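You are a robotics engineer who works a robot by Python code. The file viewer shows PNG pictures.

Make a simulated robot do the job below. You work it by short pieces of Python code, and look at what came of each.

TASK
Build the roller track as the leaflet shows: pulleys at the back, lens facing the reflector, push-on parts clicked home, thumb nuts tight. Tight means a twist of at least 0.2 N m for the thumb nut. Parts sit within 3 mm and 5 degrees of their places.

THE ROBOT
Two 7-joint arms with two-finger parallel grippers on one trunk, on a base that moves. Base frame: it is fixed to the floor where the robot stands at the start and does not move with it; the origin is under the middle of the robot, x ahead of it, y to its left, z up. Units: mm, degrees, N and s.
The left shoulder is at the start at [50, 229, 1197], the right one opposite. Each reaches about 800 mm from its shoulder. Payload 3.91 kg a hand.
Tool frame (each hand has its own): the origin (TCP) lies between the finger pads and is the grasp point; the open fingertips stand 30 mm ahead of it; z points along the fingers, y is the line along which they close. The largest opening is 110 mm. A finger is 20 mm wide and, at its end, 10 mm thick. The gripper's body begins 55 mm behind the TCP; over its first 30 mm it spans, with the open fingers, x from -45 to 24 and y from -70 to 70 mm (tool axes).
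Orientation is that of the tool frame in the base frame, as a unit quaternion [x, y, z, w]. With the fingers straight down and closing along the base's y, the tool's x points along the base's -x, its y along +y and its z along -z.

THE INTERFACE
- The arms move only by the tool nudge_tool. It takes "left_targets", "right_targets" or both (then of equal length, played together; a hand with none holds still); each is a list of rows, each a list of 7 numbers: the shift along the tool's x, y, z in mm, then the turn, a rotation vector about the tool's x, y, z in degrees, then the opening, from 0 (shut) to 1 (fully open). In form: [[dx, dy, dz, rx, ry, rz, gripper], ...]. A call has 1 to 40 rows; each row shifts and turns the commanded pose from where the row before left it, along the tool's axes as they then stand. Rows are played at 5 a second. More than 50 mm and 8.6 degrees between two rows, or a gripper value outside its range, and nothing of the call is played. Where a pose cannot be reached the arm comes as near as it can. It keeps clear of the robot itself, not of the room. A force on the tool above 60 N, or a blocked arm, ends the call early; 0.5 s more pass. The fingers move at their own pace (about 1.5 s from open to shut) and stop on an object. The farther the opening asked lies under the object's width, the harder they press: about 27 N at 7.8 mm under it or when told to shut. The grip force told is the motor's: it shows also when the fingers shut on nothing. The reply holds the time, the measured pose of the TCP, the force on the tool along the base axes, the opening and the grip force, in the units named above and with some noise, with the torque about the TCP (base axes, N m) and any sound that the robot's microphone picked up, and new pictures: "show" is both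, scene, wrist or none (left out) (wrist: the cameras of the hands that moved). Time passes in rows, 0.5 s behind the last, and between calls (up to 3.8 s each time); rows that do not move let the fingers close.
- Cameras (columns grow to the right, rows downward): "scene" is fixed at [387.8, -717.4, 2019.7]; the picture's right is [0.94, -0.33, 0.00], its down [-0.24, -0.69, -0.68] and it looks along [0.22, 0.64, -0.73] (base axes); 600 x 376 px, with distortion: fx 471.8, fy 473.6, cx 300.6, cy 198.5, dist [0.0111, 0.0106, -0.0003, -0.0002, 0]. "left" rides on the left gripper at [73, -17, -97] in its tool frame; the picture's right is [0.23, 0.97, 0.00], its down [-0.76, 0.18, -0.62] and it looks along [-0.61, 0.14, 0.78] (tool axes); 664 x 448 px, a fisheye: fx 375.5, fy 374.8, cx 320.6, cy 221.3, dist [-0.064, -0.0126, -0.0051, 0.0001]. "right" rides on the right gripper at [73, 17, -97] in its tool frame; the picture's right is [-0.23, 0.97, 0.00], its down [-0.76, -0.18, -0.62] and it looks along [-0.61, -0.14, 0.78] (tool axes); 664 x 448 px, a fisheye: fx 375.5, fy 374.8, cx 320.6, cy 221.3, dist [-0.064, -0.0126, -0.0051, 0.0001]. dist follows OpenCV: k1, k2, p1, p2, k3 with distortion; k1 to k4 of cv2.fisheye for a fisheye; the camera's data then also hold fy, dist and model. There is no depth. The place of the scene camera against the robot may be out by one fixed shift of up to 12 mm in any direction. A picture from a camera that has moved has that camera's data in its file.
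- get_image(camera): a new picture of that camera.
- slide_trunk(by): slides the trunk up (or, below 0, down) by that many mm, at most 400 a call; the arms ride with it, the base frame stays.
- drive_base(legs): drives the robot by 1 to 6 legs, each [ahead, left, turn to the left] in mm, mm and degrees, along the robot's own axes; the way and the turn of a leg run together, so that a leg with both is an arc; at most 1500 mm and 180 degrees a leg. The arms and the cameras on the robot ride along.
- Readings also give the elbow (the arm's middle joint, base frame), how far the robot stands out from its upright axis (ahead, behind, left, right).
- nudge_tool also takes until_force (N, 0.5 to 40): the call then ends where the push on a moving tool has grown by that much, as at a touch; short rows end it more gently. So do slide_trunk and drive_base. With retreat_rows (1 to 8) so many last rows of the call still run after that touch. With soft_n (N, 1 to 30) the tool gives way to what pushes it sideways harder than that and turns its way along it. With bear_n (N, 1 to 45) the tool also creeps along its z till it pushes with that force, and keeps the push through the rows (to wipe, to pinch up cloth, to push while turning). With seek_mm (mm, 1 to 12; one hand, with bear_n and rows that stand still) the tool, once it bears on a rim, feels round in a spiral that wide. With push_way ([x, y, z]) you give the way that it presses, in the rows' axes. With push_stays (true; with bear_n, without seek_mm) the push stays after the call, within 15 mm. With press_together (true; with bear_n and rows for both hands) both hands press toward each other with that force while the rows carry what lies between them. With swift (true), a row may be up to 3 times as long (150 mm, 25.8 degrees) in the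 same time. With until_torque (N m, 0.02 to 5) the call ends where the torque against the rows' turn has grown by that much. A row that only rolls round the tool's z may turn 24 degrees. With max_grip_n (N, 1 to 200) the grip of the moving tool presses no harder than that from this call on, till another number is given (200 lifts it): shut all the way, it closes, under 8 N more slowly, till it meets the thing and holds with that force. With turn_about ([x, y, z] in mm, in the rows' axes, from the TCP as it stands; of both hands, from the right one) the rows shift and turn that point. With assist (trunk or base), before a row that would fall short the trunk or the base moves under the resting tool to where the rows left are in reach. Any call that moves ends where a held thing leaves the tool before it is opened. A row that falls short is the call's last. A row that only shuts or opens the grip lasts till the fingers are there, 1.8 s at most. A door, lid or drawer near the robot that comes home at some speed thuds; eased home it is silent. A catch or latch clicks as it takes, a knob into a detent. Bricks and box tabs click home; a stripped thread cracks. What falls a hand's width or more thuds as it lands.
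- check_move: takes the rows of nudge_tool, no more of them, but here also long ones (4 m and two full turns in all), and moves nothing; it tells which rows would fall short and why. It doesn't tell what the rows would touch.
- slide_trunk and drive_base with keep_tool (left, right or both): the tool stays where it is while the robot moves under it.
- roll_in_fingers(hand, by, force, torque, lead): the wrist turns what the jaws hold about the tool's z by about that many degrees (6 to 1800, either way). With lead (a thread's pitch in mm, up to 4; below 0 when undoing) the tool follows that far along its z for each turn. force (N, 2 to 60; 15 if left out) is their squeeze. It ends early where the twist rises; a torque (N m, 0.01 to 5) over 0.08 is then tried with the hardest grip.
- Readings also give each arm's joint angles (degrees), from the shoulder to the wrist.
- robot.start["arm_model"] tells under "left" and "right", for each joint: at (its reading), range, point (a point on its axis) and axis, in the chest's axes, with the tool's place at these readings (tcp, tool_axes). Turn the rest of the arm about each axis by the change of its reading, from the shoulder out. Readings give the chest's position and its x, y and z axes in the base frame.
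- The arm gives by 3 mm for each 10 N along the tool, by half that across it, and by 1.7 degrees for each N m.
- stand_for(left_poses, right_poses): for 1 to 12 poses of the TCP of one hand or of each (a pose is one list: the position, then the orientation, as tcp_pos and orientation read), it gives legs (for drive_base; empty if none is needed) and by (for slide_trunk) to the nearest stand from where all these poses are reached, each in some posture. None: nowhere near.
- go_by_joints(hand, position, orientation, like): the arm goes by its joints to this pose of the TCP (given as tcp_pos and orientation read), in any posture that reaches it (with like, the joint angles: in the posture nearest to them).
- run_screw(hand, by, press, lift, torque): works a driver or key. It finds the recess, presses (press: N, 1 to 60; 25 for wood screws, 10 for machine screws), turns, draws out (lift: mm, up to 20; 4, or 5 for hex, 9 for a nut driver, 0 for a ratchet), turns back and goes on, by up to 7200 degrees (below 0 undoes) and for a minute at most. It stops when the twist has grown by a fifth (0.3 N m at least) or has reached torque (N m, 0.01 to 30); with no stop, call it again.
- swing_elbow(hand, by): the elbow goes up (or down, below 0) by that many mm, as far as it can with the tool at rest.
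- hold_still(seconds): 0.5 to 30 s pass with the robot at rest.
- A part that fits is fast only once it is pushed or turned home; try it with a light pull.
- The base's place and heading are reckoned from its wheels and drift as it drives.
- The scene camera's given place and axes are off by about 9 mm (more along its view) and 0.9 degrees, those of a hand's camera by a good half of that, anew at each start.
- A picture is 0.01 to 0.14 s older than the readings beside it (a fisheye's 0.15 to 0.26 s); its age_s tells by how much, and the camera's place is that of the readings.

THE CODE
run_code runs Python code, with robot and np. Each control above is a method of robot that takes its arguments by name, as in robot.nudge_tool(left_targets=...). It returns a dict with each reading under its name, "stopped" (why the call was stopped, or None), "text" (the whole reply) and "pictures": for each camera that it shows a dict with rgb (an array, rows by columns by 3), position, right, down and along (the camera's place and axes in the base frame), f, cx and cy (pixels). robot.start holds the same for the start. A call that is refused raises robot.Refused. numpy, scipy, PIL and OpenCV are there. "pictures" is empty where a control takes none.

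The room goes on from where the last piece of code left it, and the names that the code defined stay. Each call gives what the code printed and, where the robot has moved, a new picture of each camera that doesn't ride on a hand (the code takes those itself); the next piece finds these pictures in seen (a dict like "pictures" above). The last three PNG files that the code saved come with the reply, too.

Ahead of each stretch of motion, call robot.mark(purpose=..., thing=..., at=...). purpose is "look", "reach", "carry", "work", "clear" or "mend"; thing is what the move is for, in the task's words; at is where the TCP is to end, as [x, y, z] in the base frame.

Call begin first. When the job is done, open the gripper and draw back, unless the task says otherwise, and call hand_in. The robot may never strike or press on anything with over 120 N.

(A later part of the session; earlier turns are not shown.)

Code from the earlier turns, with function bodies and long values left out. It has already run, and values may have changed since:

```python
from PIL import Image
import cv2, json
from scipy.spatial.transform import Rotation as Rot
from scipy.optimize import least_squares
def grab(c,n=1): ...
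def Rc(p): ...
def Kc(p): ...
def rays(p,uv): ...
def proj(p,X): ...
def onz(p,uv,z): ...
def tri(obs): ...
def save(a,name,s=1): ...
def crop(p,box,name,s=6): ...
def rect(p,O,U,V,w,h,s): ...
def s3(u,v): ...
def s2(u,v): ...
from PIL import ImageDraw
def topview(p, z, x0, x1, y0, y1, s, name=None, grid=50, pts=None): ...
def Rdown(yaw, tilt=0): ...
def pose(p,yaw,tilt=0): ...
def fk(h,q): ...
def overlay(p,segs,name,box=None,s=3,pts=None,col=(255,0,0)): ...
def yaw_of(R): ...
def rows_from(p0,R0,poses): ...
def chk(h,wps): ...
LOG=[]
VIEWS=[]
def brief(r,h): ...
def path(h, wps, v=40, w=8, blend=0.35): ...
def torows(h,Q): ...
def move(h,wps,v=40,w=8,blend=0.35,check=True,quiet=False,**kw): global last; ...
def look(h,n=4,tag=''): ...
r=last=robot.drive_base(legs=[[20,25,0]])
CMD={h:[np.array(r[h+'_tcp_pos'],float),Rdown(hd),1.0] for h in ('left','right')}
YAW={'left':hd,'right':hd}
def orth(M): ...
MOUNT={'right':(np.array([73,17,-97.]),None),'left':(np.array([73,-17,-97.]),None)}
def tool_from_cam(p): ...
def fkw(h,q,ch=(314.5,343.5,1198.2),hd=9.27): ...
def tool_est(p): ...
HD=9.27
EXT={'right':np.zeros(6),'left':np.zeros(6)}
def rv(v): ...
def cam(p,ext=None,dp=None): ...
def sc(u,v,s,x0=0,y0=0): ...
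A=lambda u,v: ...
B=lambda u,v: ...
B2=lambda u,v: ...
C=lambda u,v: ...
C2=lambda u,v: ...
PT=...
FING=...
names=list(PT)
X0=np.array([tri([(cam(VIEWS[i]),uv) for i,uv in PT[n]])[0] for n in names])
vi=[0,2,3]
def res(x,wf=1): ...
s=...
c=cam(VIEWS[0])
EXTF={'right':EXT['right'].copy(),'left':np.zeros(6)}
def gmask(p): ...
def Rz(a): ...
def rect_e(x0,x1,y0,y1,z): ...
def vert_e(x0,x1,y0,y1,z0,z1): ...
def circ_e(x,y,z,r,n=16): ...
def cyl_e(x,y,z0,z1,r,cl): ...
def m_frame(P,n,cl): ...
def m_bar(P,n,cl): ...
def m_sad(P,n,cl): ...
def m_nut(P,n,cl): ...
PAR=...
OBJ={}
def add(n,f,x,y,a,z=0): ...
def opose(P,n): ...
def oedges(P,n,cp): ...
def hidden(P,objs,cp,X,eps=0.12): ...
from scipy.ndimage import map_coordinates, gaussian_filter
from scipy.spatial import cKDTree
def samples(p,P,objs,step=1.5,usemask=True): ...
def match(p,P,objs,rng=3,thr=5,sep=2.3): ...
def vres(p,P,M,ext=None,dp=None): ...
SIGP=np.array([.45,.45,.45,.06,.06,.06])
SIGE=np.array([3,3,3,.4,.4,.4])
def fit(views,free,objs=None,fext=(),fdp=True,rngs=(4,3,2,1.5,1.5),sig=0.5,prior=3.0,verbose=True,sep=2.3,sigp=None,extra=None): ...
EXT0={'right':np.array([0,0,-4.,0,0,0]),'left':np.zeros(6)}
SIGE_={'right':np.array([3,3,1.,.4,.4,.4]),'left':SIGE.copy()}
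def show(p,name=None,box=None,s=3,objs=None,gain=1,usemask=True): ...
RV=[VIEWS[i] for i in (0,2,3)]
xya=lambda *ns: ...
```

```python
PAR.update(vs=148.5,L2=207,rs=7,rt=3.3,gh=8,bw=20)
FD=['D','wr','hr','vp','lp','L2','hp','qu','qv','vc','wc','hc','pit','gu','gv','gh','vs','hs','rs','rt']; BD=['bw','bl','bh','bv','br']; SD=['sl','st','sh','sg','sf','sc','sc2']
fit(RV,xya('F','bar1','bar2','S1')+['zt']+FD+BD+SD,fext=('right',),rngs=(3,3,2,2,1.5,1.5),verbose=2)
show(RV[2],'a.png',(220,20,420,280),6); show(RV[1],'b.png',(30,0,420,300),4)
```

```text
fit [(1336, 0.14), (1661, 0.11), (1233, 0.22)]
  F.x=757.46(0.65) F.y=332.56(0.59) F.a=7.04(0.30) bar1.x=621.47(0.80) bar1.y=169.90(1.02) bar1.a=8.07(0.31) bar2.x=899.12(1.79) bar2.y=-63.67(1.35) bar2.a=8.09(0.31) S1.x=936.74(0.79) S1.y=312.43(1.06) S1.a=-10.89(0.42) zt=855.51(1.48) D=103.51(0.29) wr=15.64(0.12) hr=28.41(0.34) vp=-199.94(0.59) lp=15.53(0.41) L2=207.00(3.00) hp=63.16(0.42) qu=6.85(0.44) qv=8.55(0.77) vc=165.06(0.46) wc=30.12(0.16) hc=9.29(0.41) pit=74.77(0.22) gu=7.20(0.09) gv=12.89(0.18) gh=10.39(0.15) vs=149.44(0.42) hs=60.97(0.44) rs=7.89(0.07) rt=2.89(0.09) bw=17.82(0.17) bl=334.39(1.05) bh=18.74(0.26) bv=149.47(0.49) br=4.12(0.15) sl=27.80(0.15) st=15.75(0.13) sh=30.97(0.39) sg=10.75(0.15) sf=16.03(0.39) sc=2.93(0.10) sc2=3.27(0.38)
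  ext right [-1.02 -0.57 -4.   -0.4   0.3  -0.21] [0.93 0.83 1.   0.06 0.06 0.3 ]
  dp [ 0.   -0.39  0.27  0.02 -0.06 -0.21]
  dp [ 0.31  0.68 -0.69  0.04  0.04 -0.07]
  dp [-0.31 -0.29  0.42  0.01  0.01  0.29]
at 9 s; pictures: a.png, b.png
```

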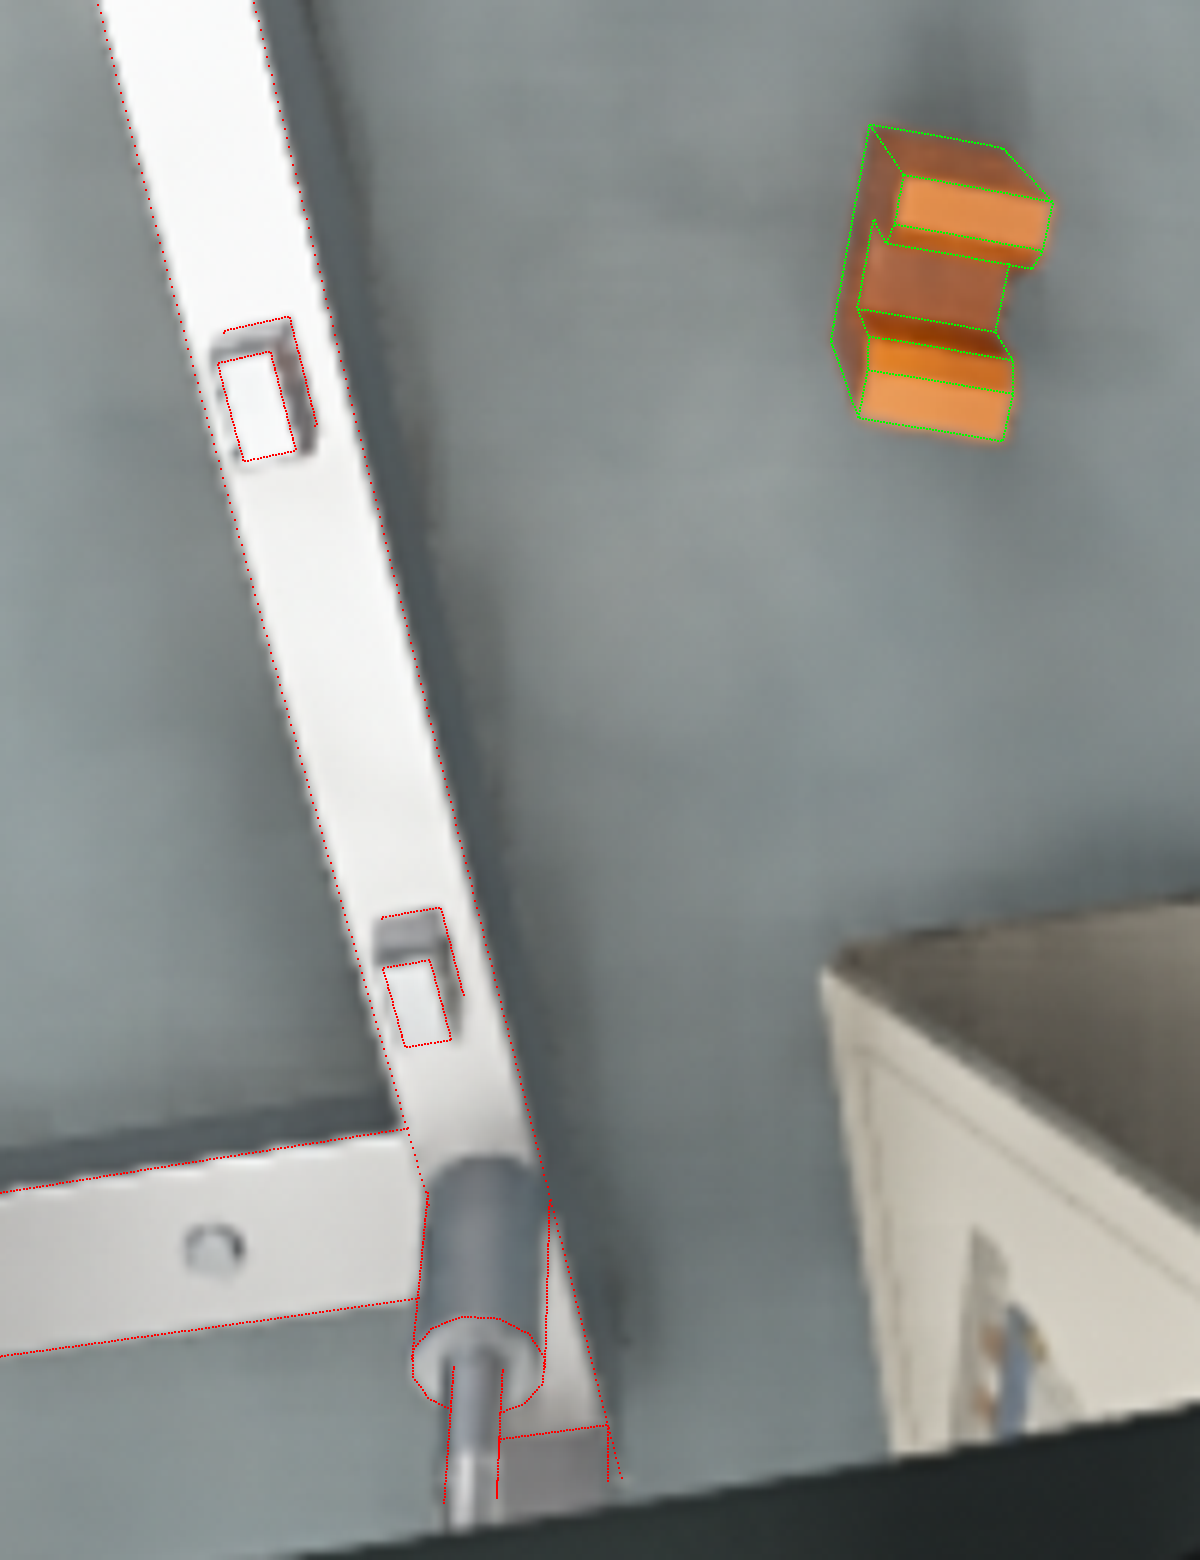

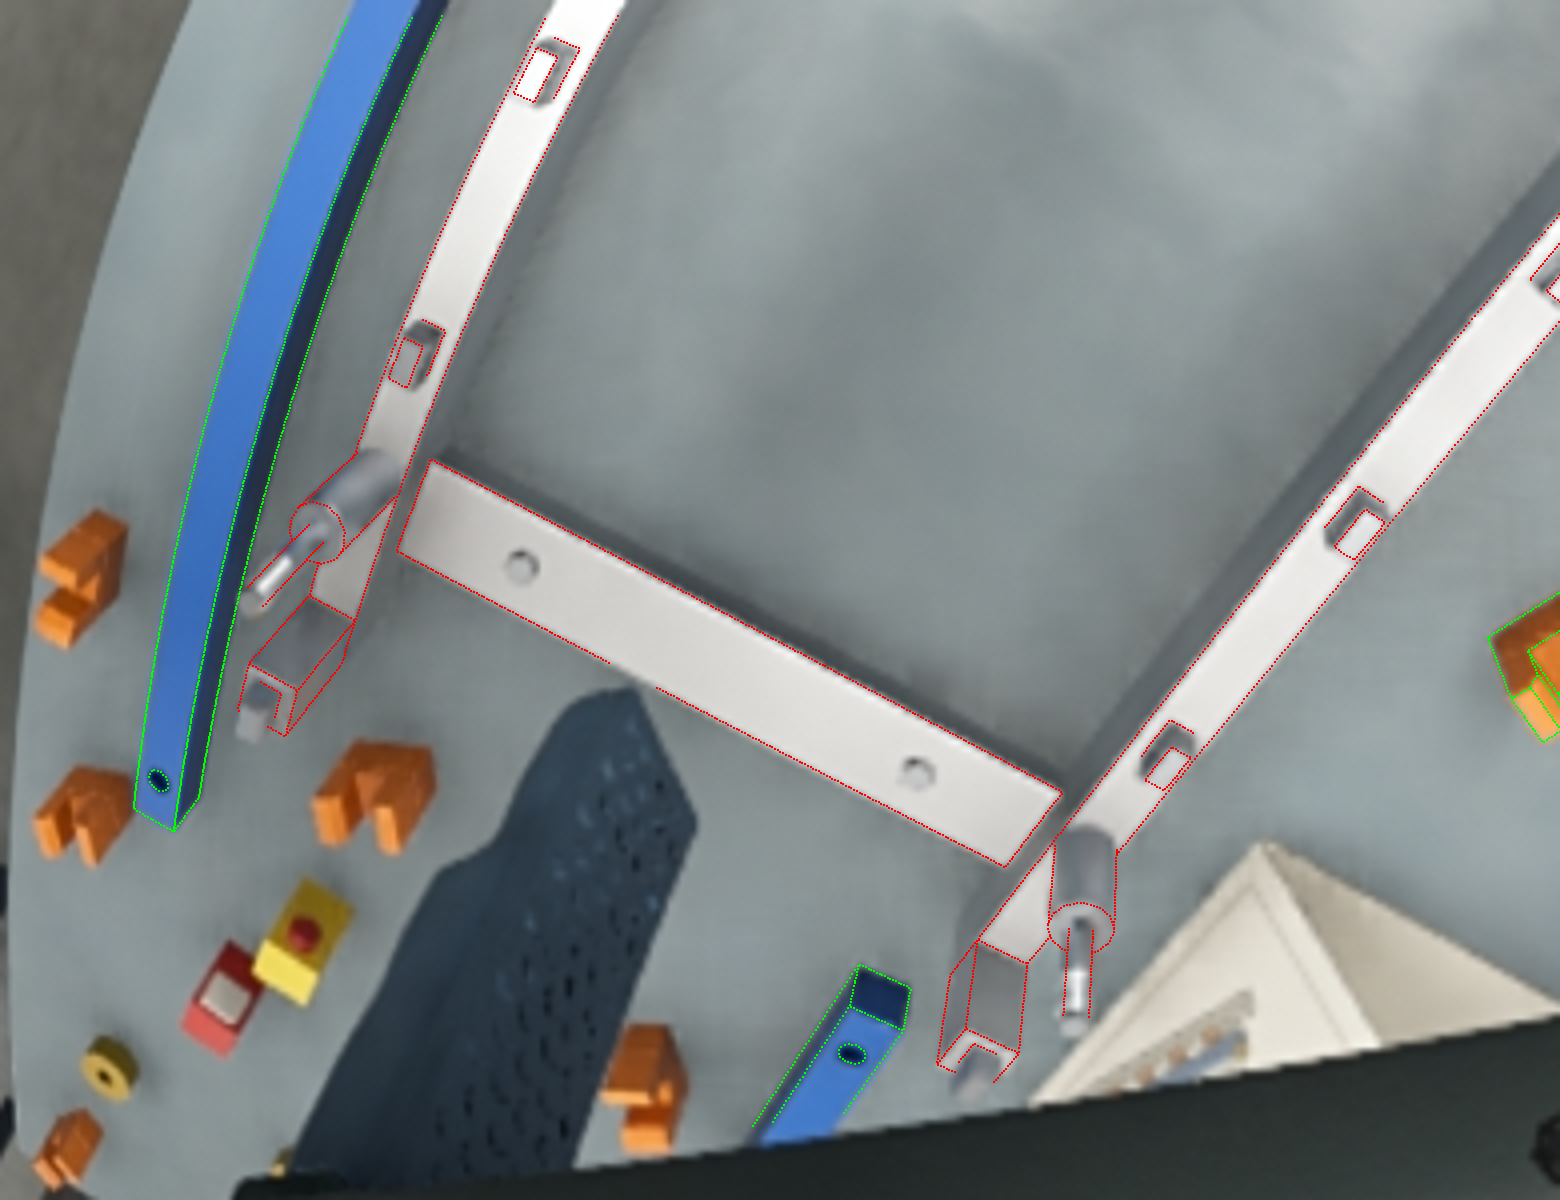

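```python
r=move('right',[([936.7,312.4,930],-100.9,38)]); p=look('right'); p['objs']=['F','bar1','S1']; RV.append(p)
PAR.update(L2=208)
fit([p],[],rngs=(5,3),sep=3)
fit(RV,xya('F','bar1','bar2','S1')+['zt']+FD+BD+SD,fext=('right',),rngs=(3,2,1.5,1.5),verbose=2)
show(p,'a.png',s=2.6)
a,R=cam(p)['tool']; print('saddle in tool',(opose(PAR,'S1')[0]-a)@R)
```

```text
t=10.2 right pos=[935.1, 311.6, 930.7] err=[-1.6 -0.8  0.7] yaw=-100.87 lean=[-0.22  0.26] F=[-0.1, 0.7, -0.7] T=[-0.03, 0.01, 0.0] w=37.5 gf=0.1 stopped=None
   q=[87.2, 13.8, -101.9, 49.1, -83.4, 78.7, -35.1] chest=[314.8, 343.7, 1198.2]
   >> right joints allow a turn about the tool's z of: [210.0, -130.0]
fit [(705, 0.23)]
  
fit [(1344, 0.14), (1677, 0.11), (1236, 0.2), (714, 0.16)]
  F.x=756.80(0.54) F.y=333.43(0.51) F.a=7.35(0.26) bar1.x=620.45(0.68) bar1.y=168.52(1.00) bar1.a=8.40(0.26) bar2.x=901.95(1.51) bar2.y=-65.46(0.97) bar2.a=8.41(0.26) S1.x=937.77(0.56) S1.y=314.21(0.74) S1.a=-10.80(0.30) zt=852.01(1.25) D=104.40(0.21) wr=15.71(0.10) hr=28.90(0.25) vp=-201.57(0.47) lp=15.68(0.41) L2=208.00(3.00) hp=63.85(0.35) qu=6.78(0.44) qv=8.75(0.80) vc=166.39(0.35) wc=30.38(0.16) hc=9.58(0.35) pit=75.47(0.17) gu=7.29(0.07) gv=13.43(0.13) gh=10.51(0.09) vs=150.62(0.32) hs=61.62(0.36) rs=7.90(0.06) rt=2.62(0.09) bw=17.96(0.16) bl=337.29(0.82) bh=19.01(0.24) bv=150.76(0.40) br=4.15(0.15) sl=28.04(0.11) st=15.90(0.08) sh=31.20(0.24) sg=10.87(0.12) sf=16.60(0.28) sc=2.94(0.07) sc2=3.23(0.17)
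  ext right [ 0.62  0.49 -4.01 -0.37  0.32 -0.55] [0.75 0.76 1.   0.05 0.05 0.25]
  dp [ 0.11 -0.11  0.65  0.03 -0.07 -0.23]
  dp [ 0.1   0.31 -1.11  0.04  0.03 -0.1 ]
  dp [-0.64  0.01 -0.57  0.02 -0.02  0.31]
  dp [ 0.43 -0.21  1.03  0.03  0.05  0.04]
saddle in tool [ 2.29  1.62 80.  ]
at 10 s; pictures: scene, a.png
```

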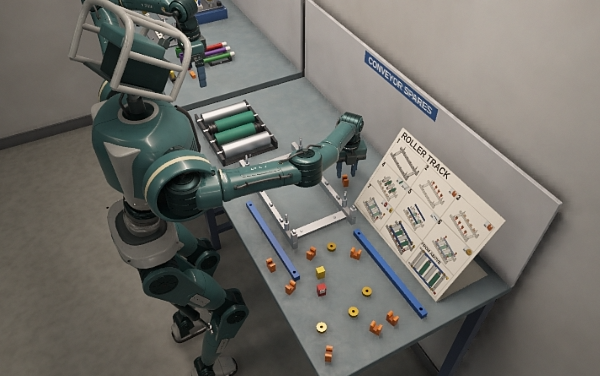

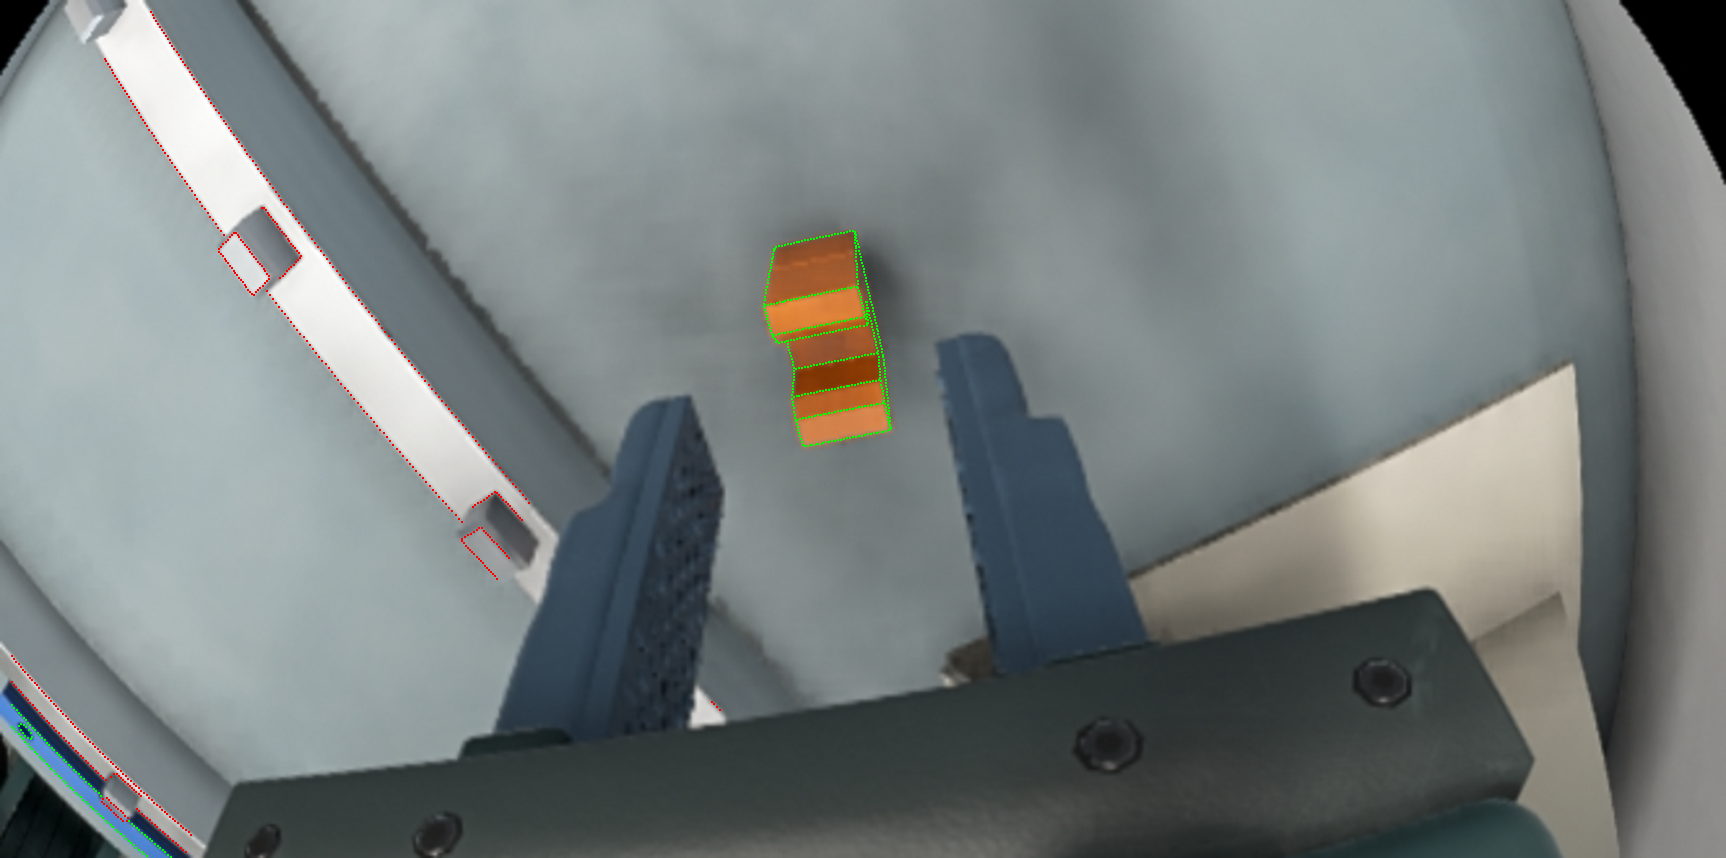

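```python
FING2=FING+[((10,19,30),sc(937,343,2.6)),((10,-19,30),sc(690,395,2.6)),((-10,-19,30),sc(724,489,2.6))]
def fres(x,p=RV[0]):
    c=cam(p,np.r_[x[:3],EXT['right'][3:5],x[5]]); a,R=c['tool']
    return np.r_[np.concatenate([proj(c,a+R@(np.array(P)*[x[3]/10,1,1]+[0,np.sign(P[1])*x[4],0]))[0]-uv for P,uv in FING2])]
s=least_squares(fres,[0,0,-4,10,0,0]); print(s.x,s.fun,np.sqrt(np.diag(np.linalg.inv(s.jac.T@s.jac)))*.4)
q=dict(p); q['rgb']=p['rgb']*1.5; crop(q,(180,110,460,300),'a.png',6)
```

```text
[-0.75  0.3  -7.22  9.4   0.45 -0.15] [-0.34  0.8  -0.   -1.31 -0.25 -0.87 -0.26  0.16  0.22 -0.03  0.28 -0.04  0.22  1.29] [0.28 0.15 0.51 0.08 0.16 0.09]
at 10 s; pictures: a.png
```

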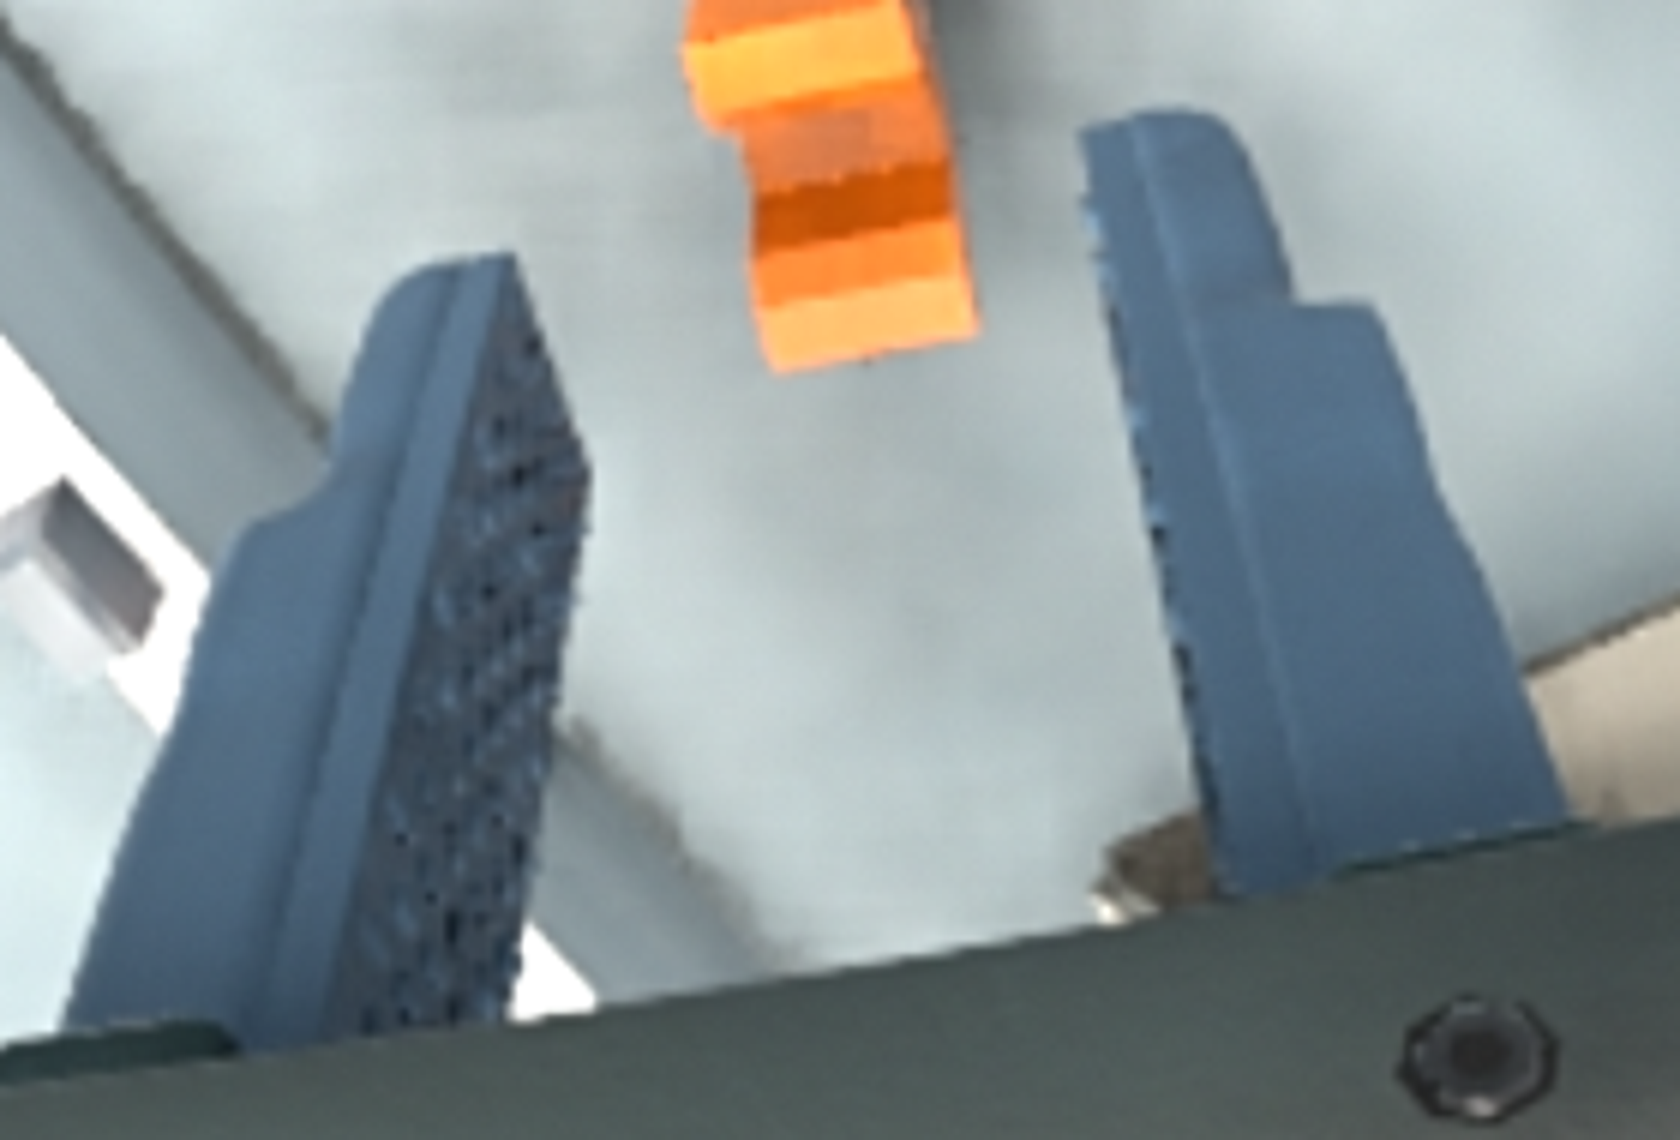

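```python
EXT0['right']=np.array([-0.7,0.35,-6.7,0,0,-0.15]); SIGE_['right']=np.array([.5,.25,.7,.4,.4,.12])
EXT['right'][2]=-6.7; PAR['zt']+=2.7
fit(RV,xya('F','bar1','bar2','S1')+['zt']+FD+BD+SD,fext=('right',),rngs=(2,1.5),verbose=2)
EXTF['right']=EXT['right'].copy()
def aim(p,target,h='right'):
    # commanded position that brings the true TCP to target, from the offset seen in view p
    return np.array(target,float)+(p['cmd']-cam(p)['tool'][0])
def grip(h,mm,quiet=False,**kw):
    global last
    r=last=robot.nudge_tool(**{h+'_targets':[[0,0,0,0,0,0,mm/110]]},**kw); CMD[h][2]=mm/110; LOG.append(r)
    if not quiet: brief(r,h)
    return r
g=aim(p,opose(PAR,'S1')[0]+[0,0,37]); print(g)
move('right',[(g,PAR['S1.a']-90,38)],v=25)
p1=look('right'); p1['objs']=['F','S1']
grip('right',0)
p2=look('right'); add('H',m_sad,PAR['S1.x'],PAR['S1.y'],PAR['S1.a']); p2['objs']=['F','H']
fit([p1],[],rngs=(6,4,2),verbose=2); RV.append(p1)
fit([p2],xya('H'),rngs=(6,4,2),verbose=2)
for q,n in ((p1,'S1'),(p2,'H')): a,R=cam(q)['tool']; print('saddle in tool',(opose(PAR,n)[0]-a)@R)
show(p1,'a.png',s=2.4); show(p2,'b.png',s=2.4)
```

```text
fit [(1352, 0.14), (1675, 0.1), (1223, 0.2), (712, 0.17)]
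  F.x=756.95(0.35) F.y=333.27(0.39) F.a=7.08(0.11) bar1.x=619.87(0.58) bar1.y=169.02(0.67) bar1.a=8.15(0.12) bar2.x=900.04(0.82) bar2.y=-65.98(0.84) bar2.a=8.13(0.13) S1.x=937.67(0.36) S1.y=313.19(0.42) S1.a=-11.07(0.19) zt=854.81(0.98) D=104.31(0.18) wr=15.71(0.10) hr=28.98(0.25) vp=-201.38(0.41) lp=15.68(0.40) L2=208.00(3.00) hp=63.91(0.34) qu=6.82(0.44) qv=8.77(0.78) vc=166.26(0.31) wc=30.34(0.15) hc=9.64(0.35) pit=75.41(0.15) gu=7.29(0.07) gv=13.42(0.13) gh=10.50(0.09) vs=150.41(0.27) hs=61.72(0.36) rs=7.87(0.06) rt=2.34(0.09) bw=17.95(0.16) bl=337.06(0.75) bh=18.98(0.24) bv=150.63(0.37) br=4.15(0.15) sl=28.01(0.10) st=15.89(0.08) sh=31.25(0.24) sg=10.86(0.11) sf=16.65(0.28) sc=2.93(0.07) sc2=3.23(0.17)
  ext right [-0.4   0.5  -6.71 -0.38  0.36 -0.27] [0.38 0.23 0.7  0.05 0.05 0.1 ]
  dp [ 0.03 -0.1   0.55  0.04 -0.06 -0.24]
  dp [-0.18  0.58 -1.13  0.04  0.04 -0.1 ]
  dp [-0.6  -0.02 -0.55  0.01 -0.01  0.33]
  dp [ 0.74 -0.45  1.13  0.02  0.05  0.04]
[937.92 313.98 889.7 ]
t=11.3 right pos=[937.2, 313.7, 891.5] err=[-0.72 -0.28  1.8 ] yaw=-100.71 lean=[-0.07  0.09] F=[0.1, -0.7, -0.4] T=[0.01, -0.01, 0.02] w=37.5 gf=0.0 stopped=None
   q=[83.1, 11.6, -102.6, 44.8, -84.6, 75.3, -36.9] chest=[314.6, 343.6, 1198.2]
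   >> right joints allow a turn about the tool's z of: [210.0, -130.0]
t=12.1 right pos=[937.2, 313.7, 891.3] err=[-0.72 -0.28  1.6 ] yaw=-101.12 lean=[-0.06  0.25] F=[0.4, 0.4, -0.8] T=[0.0, 0.0, 0.0] w=15.9 gf=26.8 stopped=None
   q=[83.1, 11.6, -102.6, 44.8, -84.6, 75.2, -36.4] chest=[314.7, 343.7, 1198.2]
   >> right joints allow a turn about the tool's z of: [210.0, -130.0]
fit [(280, 0.67)]
  
  dp [ 0.94  0.73  1.86 -0.02  0.03 -0.06]
fit [(258, 0.44)]
  H.x=934.68(0.19) H.y=312.81(0.14) H.a=-11.25(0.47)
  dp [-1.85  0.83 -1.19 -0.09 -0.05 -0.1 ]
saddle in tool [-1.4  -0.25 38.26]
saddle in tool [-2.3  -0.25 34.97]
at 12 s; pictures: scene, a.png, b.png
```

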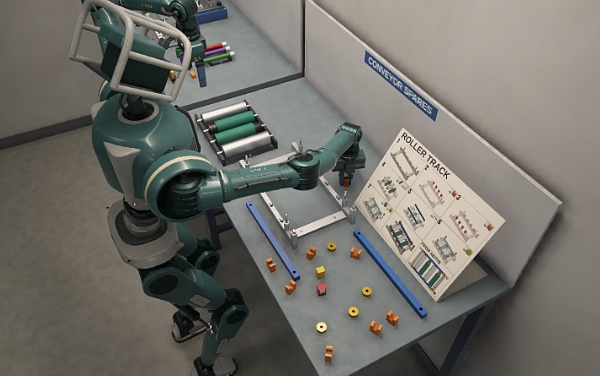

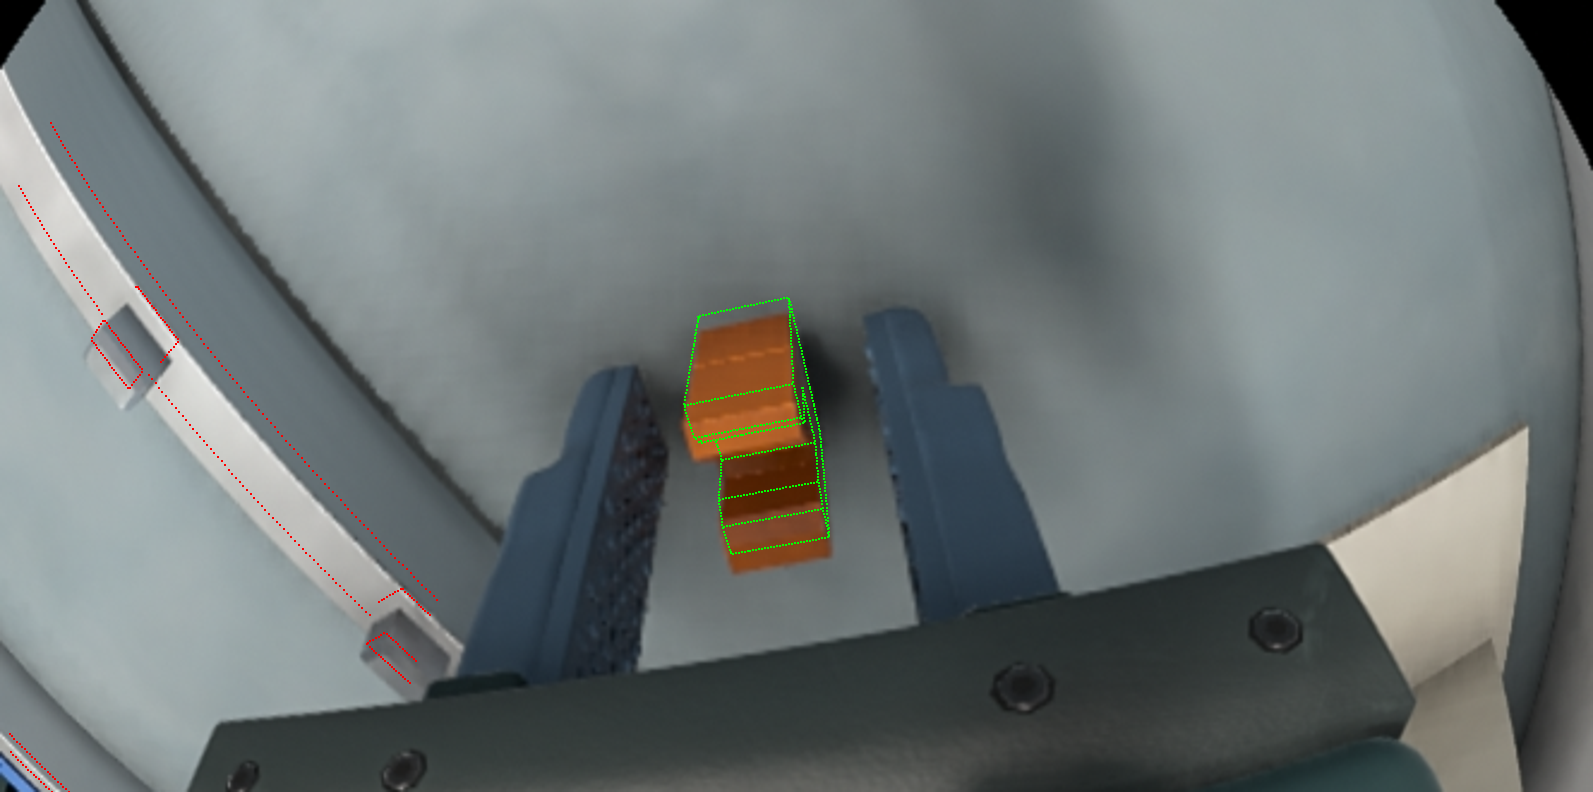

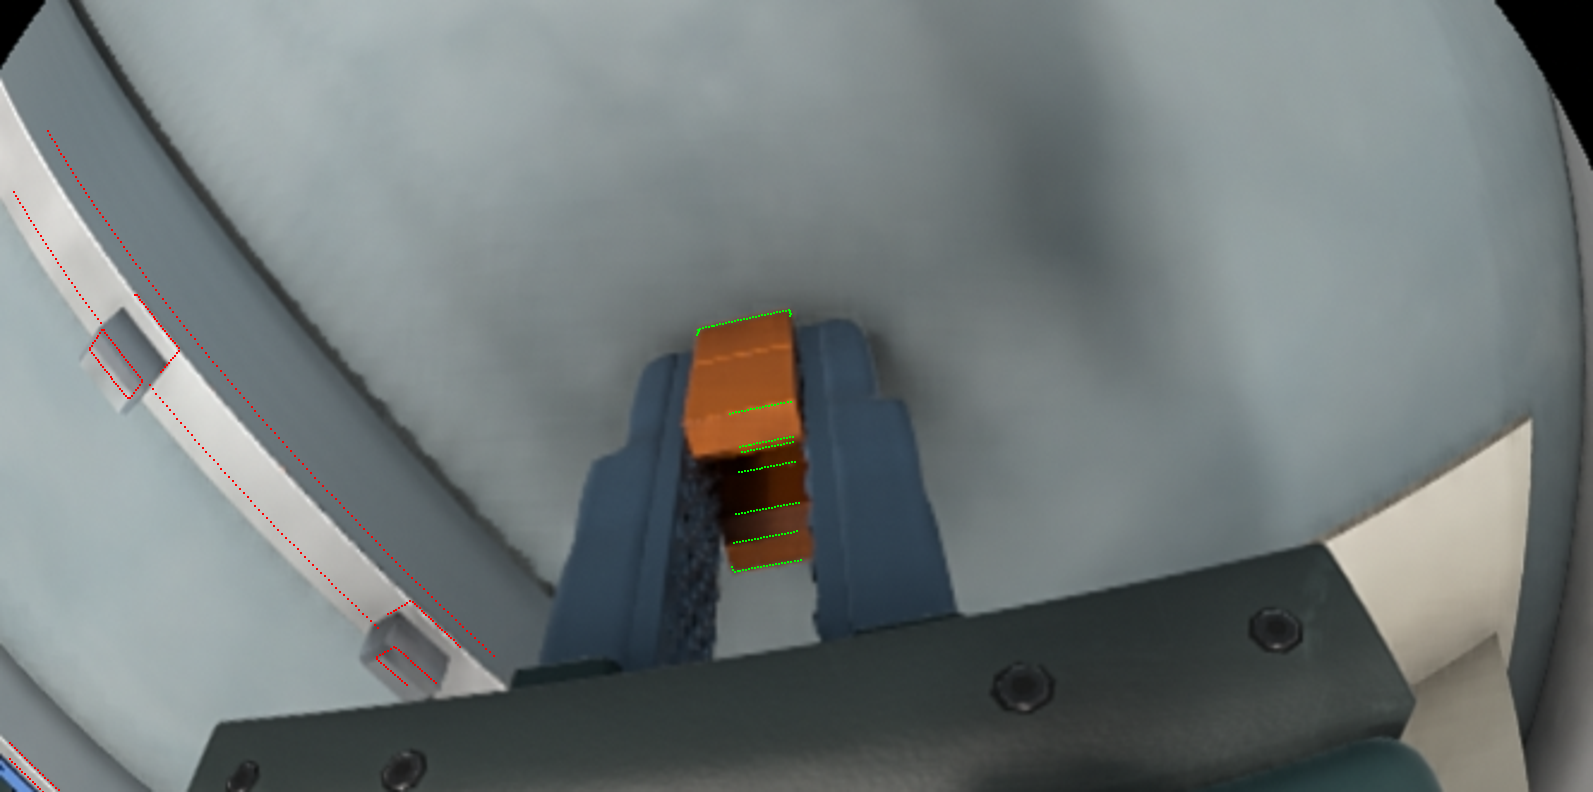

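```python
def gradimg(p,sg=1.0):
    k='g%.1f'%sg
    if k not in p: p[k]=[(gaussian_filter(p['rgb'][...,c].astype(float),sg,order=(0,1)),gaussian_filter(p['rgb'][...,c].astype(float),sg,order=(1,0))) for c in range(3)]
    return p[k]
def escore(p,uv,nr,w,sg=1.0):
    g=np.sqrt(sum((map_coordinates(gx,uv.T[::-1],order=1)*nr[:,0]+map_coordinates(gy,uv.T[::-1],order=1)*nr[:,1])**2 for gx,gy in gradimg(p,sg)))
    return (np.sqrt(np.minimum(g,20)+1)*w).sum()/w.sum()
def spts(p,objs):
    c=cam(p); X=[];Nn=[];W=[]
    for s in samples(p,PAR,objs,step=2):
        E,_=oedges(PAR,s['n'],c['position']); X.append(E[s['ei'],0]+(E[s['ei'],1]-E[s['ei'],0])*s['t'][:,None]); Nn.append(s['nr']); W.append(np.minimum(1,np.sqrt(25/np.maximum(s['L'],1))))
    return c,np.vstack(X),np.vstack(Nn),np.concatenate(W)
def coarse(p,objs,r=(4,4,5),st=0.7):
    c,X,Nn,W=spts(p,objs); ax=[np.arange(-int(a/st),int(a/st)+1)*st for a in r]
    G=np.array(np.meshgrid(*ax)).reshape(3,-1).T; sc_=[escore(p,proj(c,X+d),Nn,W) for d in G]
    return G[int(np.argmax(sc_))]
def locate(p,objs=None,r=(4,4,5),verbose=2,**kw):
    cam(p); objs=objs or [n for n in p['objs'] if n!='H']
    p['dp'][:3]-=coarse(p,objs,r); return fit([p],[],objs=objs,rngs=(3,2,1.5),verbose=verbose,**kw)
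SIGP=np.array([1,1,1,.1,.1,.15])
for q in (p1,p2): q['dp']=np.zeros(6); q['objs']=['F','S1']; locate(q); print(q['T'][0],tool_from_cam(q)[0],q['tcp'],q['cmd'],fkw('right',q['q'])[0],q['age_s'])
fit(RV,xya('F','bar1','bar2','S1')+['zt']+FD+BD+SD,fext=('right',),rngs=(3,2,1.5,1.5),verbose=2)
for q in RV: print(cam(q)['tool'][0]-q['cmd'],cam(q)['tool'][0]-fkw('right',q['q'])[0],q['age_s'])
show(p1,'a.png',s=2.4)
```

```text
fit [(635, 0.3)]
  
  dp [ 1.28  1.84 -1.65  0.02  0.06 -0.44]
[937.3  313.67 891.21] [937.39 313.65 890.92] [937.2 313.7 891.5] [937.92 313.98 889.7 ] [935.85 314.61 892.9 ] 0.172
fit [(498, 0.23)]
  
  dp [ 1.91  0.89 -1.54 -0.07  0.01 -0.35]
[937.23 314.1  890.97] [937.27 314.49 890.65] [937.2 313.7 891.3] [937.92 313.98 889.7 ] [936.1  314.83 892.9 ] 0.174
fit [(1356, 0.14), (1686, 0.1), (1226, 0.17), (712, 0.18), (676, 0.21)]
  F.x=756.64(0.57) F.y=332.39(0.60) F.a=7.02(0.13) bar1.x=619.66(0.89) bar1.y=168.28(0.95) bar1.a=8.06(0.14) bar2.x=898.78(1.07) bar2.y=-65.97(1.29) bar2.a=8.03(0.15) S1.x=936.83(0.56) S1.y=312.21(0.61) S1.a=-10.71(0.17) zt=855.92(1.13) D=104.02(0.27) wr=15.62(0.10) hr=29.26(0.22) vp=-200.79(0.56) lp=15.67(0.40) L2=208.00(3.00) hp=63.98(0.34) qu=6.64(0.44) qv=8.72(0.73) vc=165.80(0.45) wc=30.29(0.16) hc=9.92(0.34) pit=75.13(0.21) gu=7.30(0.06) gv=13.47(0.11) gh=10.41(0.07) vs=150.10(0.40) hs=61.62(0.35) rs=7.82(0.06) rt=1.58(0.07) bw=17.90(0.17) bl=335.78(0.98) bh=19.17(0.23) bv=150.04(0.47) br=4.13(0.15) sl=28.02(0.11) st=15.93(0.07) sh=30.94(0.19) sg=10.76(0.09) sf=16.65(0.23) sc=2.95(0.06) sc2=2.98(0.10)
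  ext right [-0.66  0.4  -6.7  -0.27  0.31 -0.18] [0.44 0.24 0.7  0.06 0.06 0.11]
  dp [-0.26  0.26  0.23 -0.   -0.02 -0.3 ]
  dp [ 0.05  0.43 -1.06  0.05  0.11 -0.11]
  dp [-1.02 -0.59 -0.09  0.01 -0.09  0.49]
  dp [ 0.35 -1.19  1.82 -0.02 -0.01  0.19]
  dp [ 0.88  1.1  -0.9  -0.04  0.07 -0.24]
[-0.94  0.61  0.79] [ 1.03 -0.5  -1.94] 0.179
[-0.07  1.3  -0.02] [ 1.1  -1.04 -2.51] 0.179
[-1.6   0.46  2.06] [ 0.12 -0.96 -0.95] 0.184
[-0.64 -1.53  2.8 ] [ 1.12 -1.9   0.07] 0.186
[0.25 0.79 0.61] [ 2.32  0.17 -2.59] 0.172
at 12 s; pictures: a.png
```

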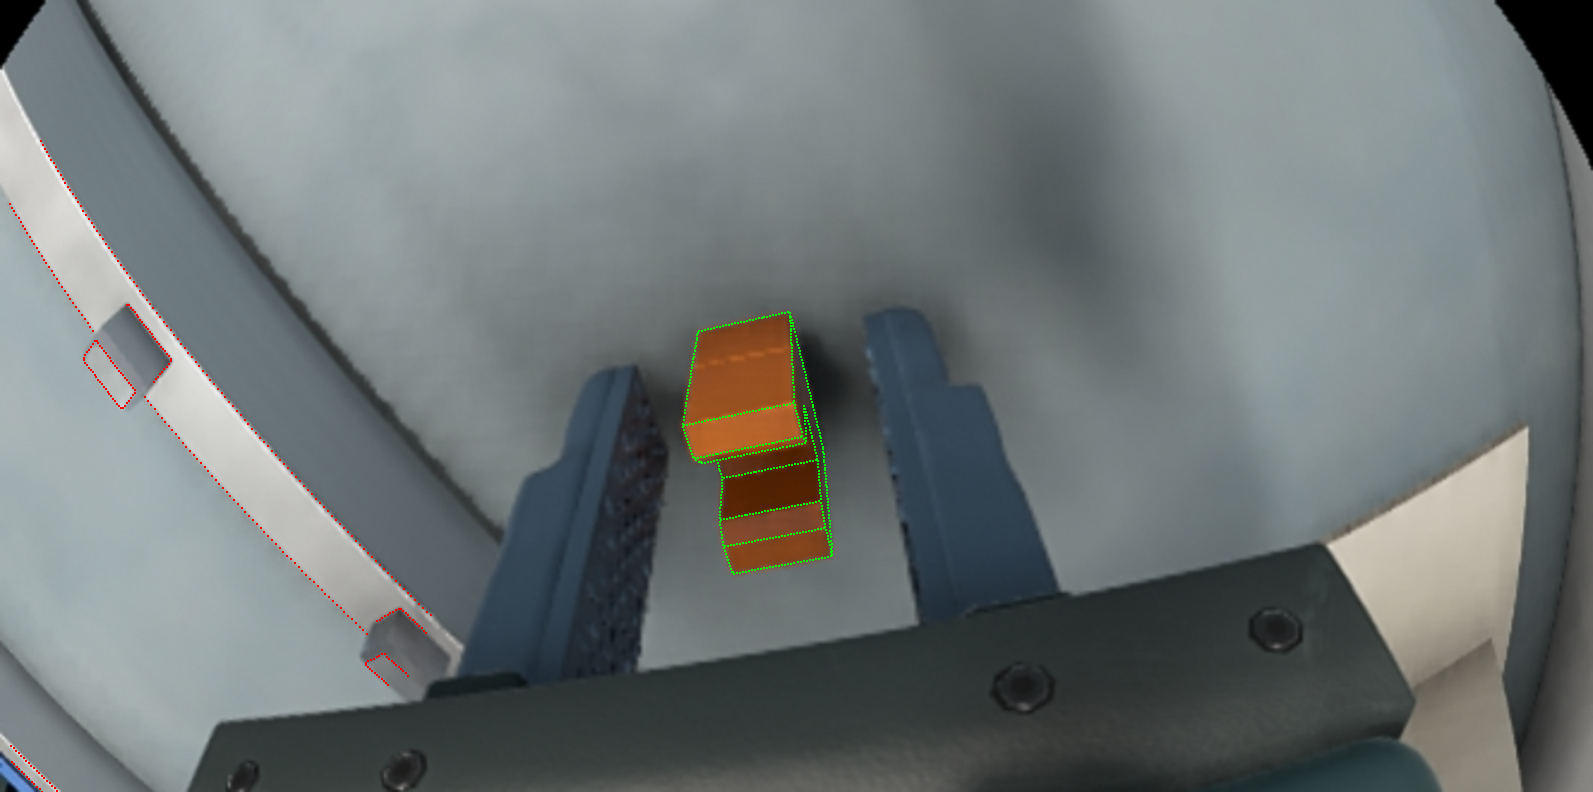

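```python
PAR.update(D=104,pit=75,vs=150,bv=150,rt=3.3,sl=28,st=16,L2=208.5,ht=97)
FD=[k for k in FD if k not in('D','pit','vs','rt','L2')]; BD=[k for k in BD if k!='bv']; SD=[k for k in SD if k not in('sl','st')]
fit(RV,xya('F','bar1','bar2','S1')+['zt']+FD+BD+SD,fext=('right',),rngs=(2,1.5),verbose=1)
def path(h,wps,v=40,w=8,blend=0.35,settle=True):
    p0,R0,g0=CMD[h]; K=np.array([list(p0)+[YAW[h],g0*110]]+[list(p)+[y,g] for p,y,g in wps],float)
    d=np.maximum(np.maximum(np.linalg.norm(np.diff(K[:,:3],axis=0),axis=1)/v,abs(np.diff(K[:,3]))/w),1e-3)
    P=[K[0]]
    for i in range(1,len(K)-1):
        b=blend*min(d[i-1],d[i]); A=K[i]+(K[i-1]-K[i])*b/d[i-1]; B=K[i]+(K[i+1]-K[i])*b/d[i]
        for t in np.linspace(0,1,9): P.append((1-t)**2*A+2*t*(1-t)*K[i]+t*t*B)
    P=np.array(P+[K[-1]])
    s=np.r_[0,np.cumsum(np.maximum(np.maximum(np.linalg.norm(np.diff(P[:,:3],axis=0),axis=1)/v,abs(np.diff(P[:,3]))/w),1e-6))]
    for n in range(1,80):
        prof=np.minimum(np.minimum(1,np.arange(1,n+1)*0.4),np.r_[[.05,.3,.65],np.ones(80)][:n][::-1])
        if prof.sum()>=s[-1]: break
    t=np.cumsum(np.r_[prof,0])/prof.sum()*s[-1]
    return np.array([np.interp(t,s,P[:,k]) for k in range(5)]).T
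def m_grip(P,n,cl):
    w=P['gw']/2; return [((0,0,-500),(0,1,-500))],[(-10,10,w,w+10,-55,30),(-10,10,-w-10,-w,-55,30),(-10,10,w,w+15,-55,12),(-10,10,-w-15,-w,-55,12)]
def opose(P,n):
    if n=='G': return GP
    R=Rz(P[n+'.a'])
    if n+'.rx' in P: R=R@rv([P[n+'.rx'],P[n+'.ry'],0])
    if n=='H': # held: given in the tool's axes
        return GP[0]+GP[1]@np.array([P['H.x'],P['H.y'],P['H.z']]),GP[1]@np.diag([-1.,1,-1])@R
    return np.array([P[n+'.x'],P[n+'.y'],P[n+'.z']+P['zt']]),R
OBJ['G']=m_grip
def hview(p):
    global GP
    cam(p); q=dict(p); q['mask']=gmask(dict(p,w=2000)); q['objs']=['H','G']; GP=cam(p)['tool']; PAR['gw']=p['w']; return q
def hold(f,x,y,z,a): OBJ['H']=f; PAR.update({'H.x':x,'H.y':y,'H.z':z,'H.a':a,'H.rx':0.,'H.ry':0.})
def intool(p,n):
    a,R=cam(p)['tool']; return (opose(PAR,n)[0]-a)@R
def FW(u,v,z=0): o,R=opose(PAR,'F'); return o+R@np.array([u,v,z],float)
def FL(X): o,R=opose(PAR,'F'); return (np.array(X)-o)@R
locate(p2); print(intool(p1,'S1'),intool(p2,'S1'))
hold(m_sad,*intool(p2,'S1'),90); q=hview(p2)
fit([q],['H.x','H.y','H.z','H.a','H.rx'],objs=['H'],fdp=False,rngs=(3,2,1.5))
hold(m_sad,*intool(p2,'S1'),90)
fit([q],['H.x','H.y','H.a'],objs=['H'],fdp=False,rngs=(3,2,1.5))
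show(q,'b.png',(240,110,400,270),6,objs=['H'])
tgt=FW(104,37.5,PAR['hr']+PAR['H.z']); yw=PAR['F.a']-90; print(tgt)
robot.mark(purpose="carry",thing="saddle to a peg of the back rail",at=[float(x) for x in tgt])
move('right',[(CMD['right'][0]+[0,0,58],YAW['right'],0),(tgt+[0,0,34],yw,0),(tgt+[0,0,17],yw,0)],v=30,blend=.5)
p=look('right'); p['objs']=['F']; locate(p)
q=hview(p); fit([q],['H.x','H.y','H.a'],objs=['H'],fdp=False,rngs=(3,2,1.5))
print('saddle in frame',FL(opose(PAR,'H')[0]),Rot.from_matrix(opose(PAR,'F')[1].T@opose(PAR,'H')[1]).as_rotvec(degrees=True))
show(p,'a.png',s=2.6)
```

```text
fit [(1339, 0.15), (1671, 0.1), (1239, 0.17), (712, 0.18), (680, 0.2)]
  F.x=756.81(0.51) F.y=332.30(0.59) F.a=7.01(0.13) bar1.x=619.84(0.66) bar1.y=168.50(0.80) bar1.a=8.01(0.14) bar2.x=898.89(1.05) bar2.y=-66.06(0.69) bar2.a=8.03(0.15) S1.x=936.98(0.52) S1.y=312.16(0.60) S1.a=-10.65(0.17) zt=856.05(0.87) wr=15.59(0.09) hr=29.19(0.19) vp=-200.77(0.24) lp=15.74(0.40) hp=63.88(0.29) qu=6.66(0.44) qv=8.80(0.77) vc=165.77(0.17) wc=30.31(0.14) hc=9.80(0.32) gu=7.29(0.06) gv=13.41(0.09) gh=10.42(0.06) hs=61.57(0.27) rs=7.84(0.05) bw=17.88(0.16) bl=335.83(0.41) bh=19.19(0.22) br=4.13(0.15) sh=30.90(0.15) sg=10.77(0.08) sf=16.63(0.22) sc=2.94(0.06) sc2=2.99(0.09)
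  ext right [-0.58  0.41 -6.7  -0.28  0.27 -0.18] [0.42 0.24 0.7  0.06 0.06 0.11]
fit [(500, 0.16)]
  
  dp [ 1.14 -0.12 -1.13 -0.09  0.02 -0.21]
[-2.86 -0.7  34.29] [-2.13 -0.94 33.79]
fit [(200, 0.2)]
  H.x=-2.11(0.13) H.y=-0.61(0.07) H.z=34.00(0.23) H.a=90.22(0.22) H.rx=0.33(0.19)
fit [(209, 0.23)]
  H.x=-2.09(0.03) H.y=-0.56(0.05) H.a=90.32(0.20)
[855.45 382.22 919.03]
t=14.2 right pos=[853.8, 382.6, 938.6] err=[-1.65  0.38  2.57] yaw=-82.94 lean=[0.16 0.01] F=[0.1, -0.2, 0.3] T=[-0.02, 0.0, 0.0] w=15.9 gf=26.8 stopped=None
   q=[90.4, 12.7, -104.3, 69.1, -84.5, 76.9, -32.2] chest=[314.6, 343.7, 1198.3]
   >> right joints allow a turn about the tool's z of: [200.0, -140.0]
fit [(311, 0.28)]
  
  dp [-2.44  1.54 -2.8  -0.03 -0.01  0.08]
fit [(231, 0.27)]
  H.x=-2.08(0.03) H.y=-0.55(0.05) H.a=90.26(0.20)
saddle in frame [100.3   37.41  45.82] [-0.03 -0.09  0.43]
at 14 s; pictures: scene, b.png, a.png
```

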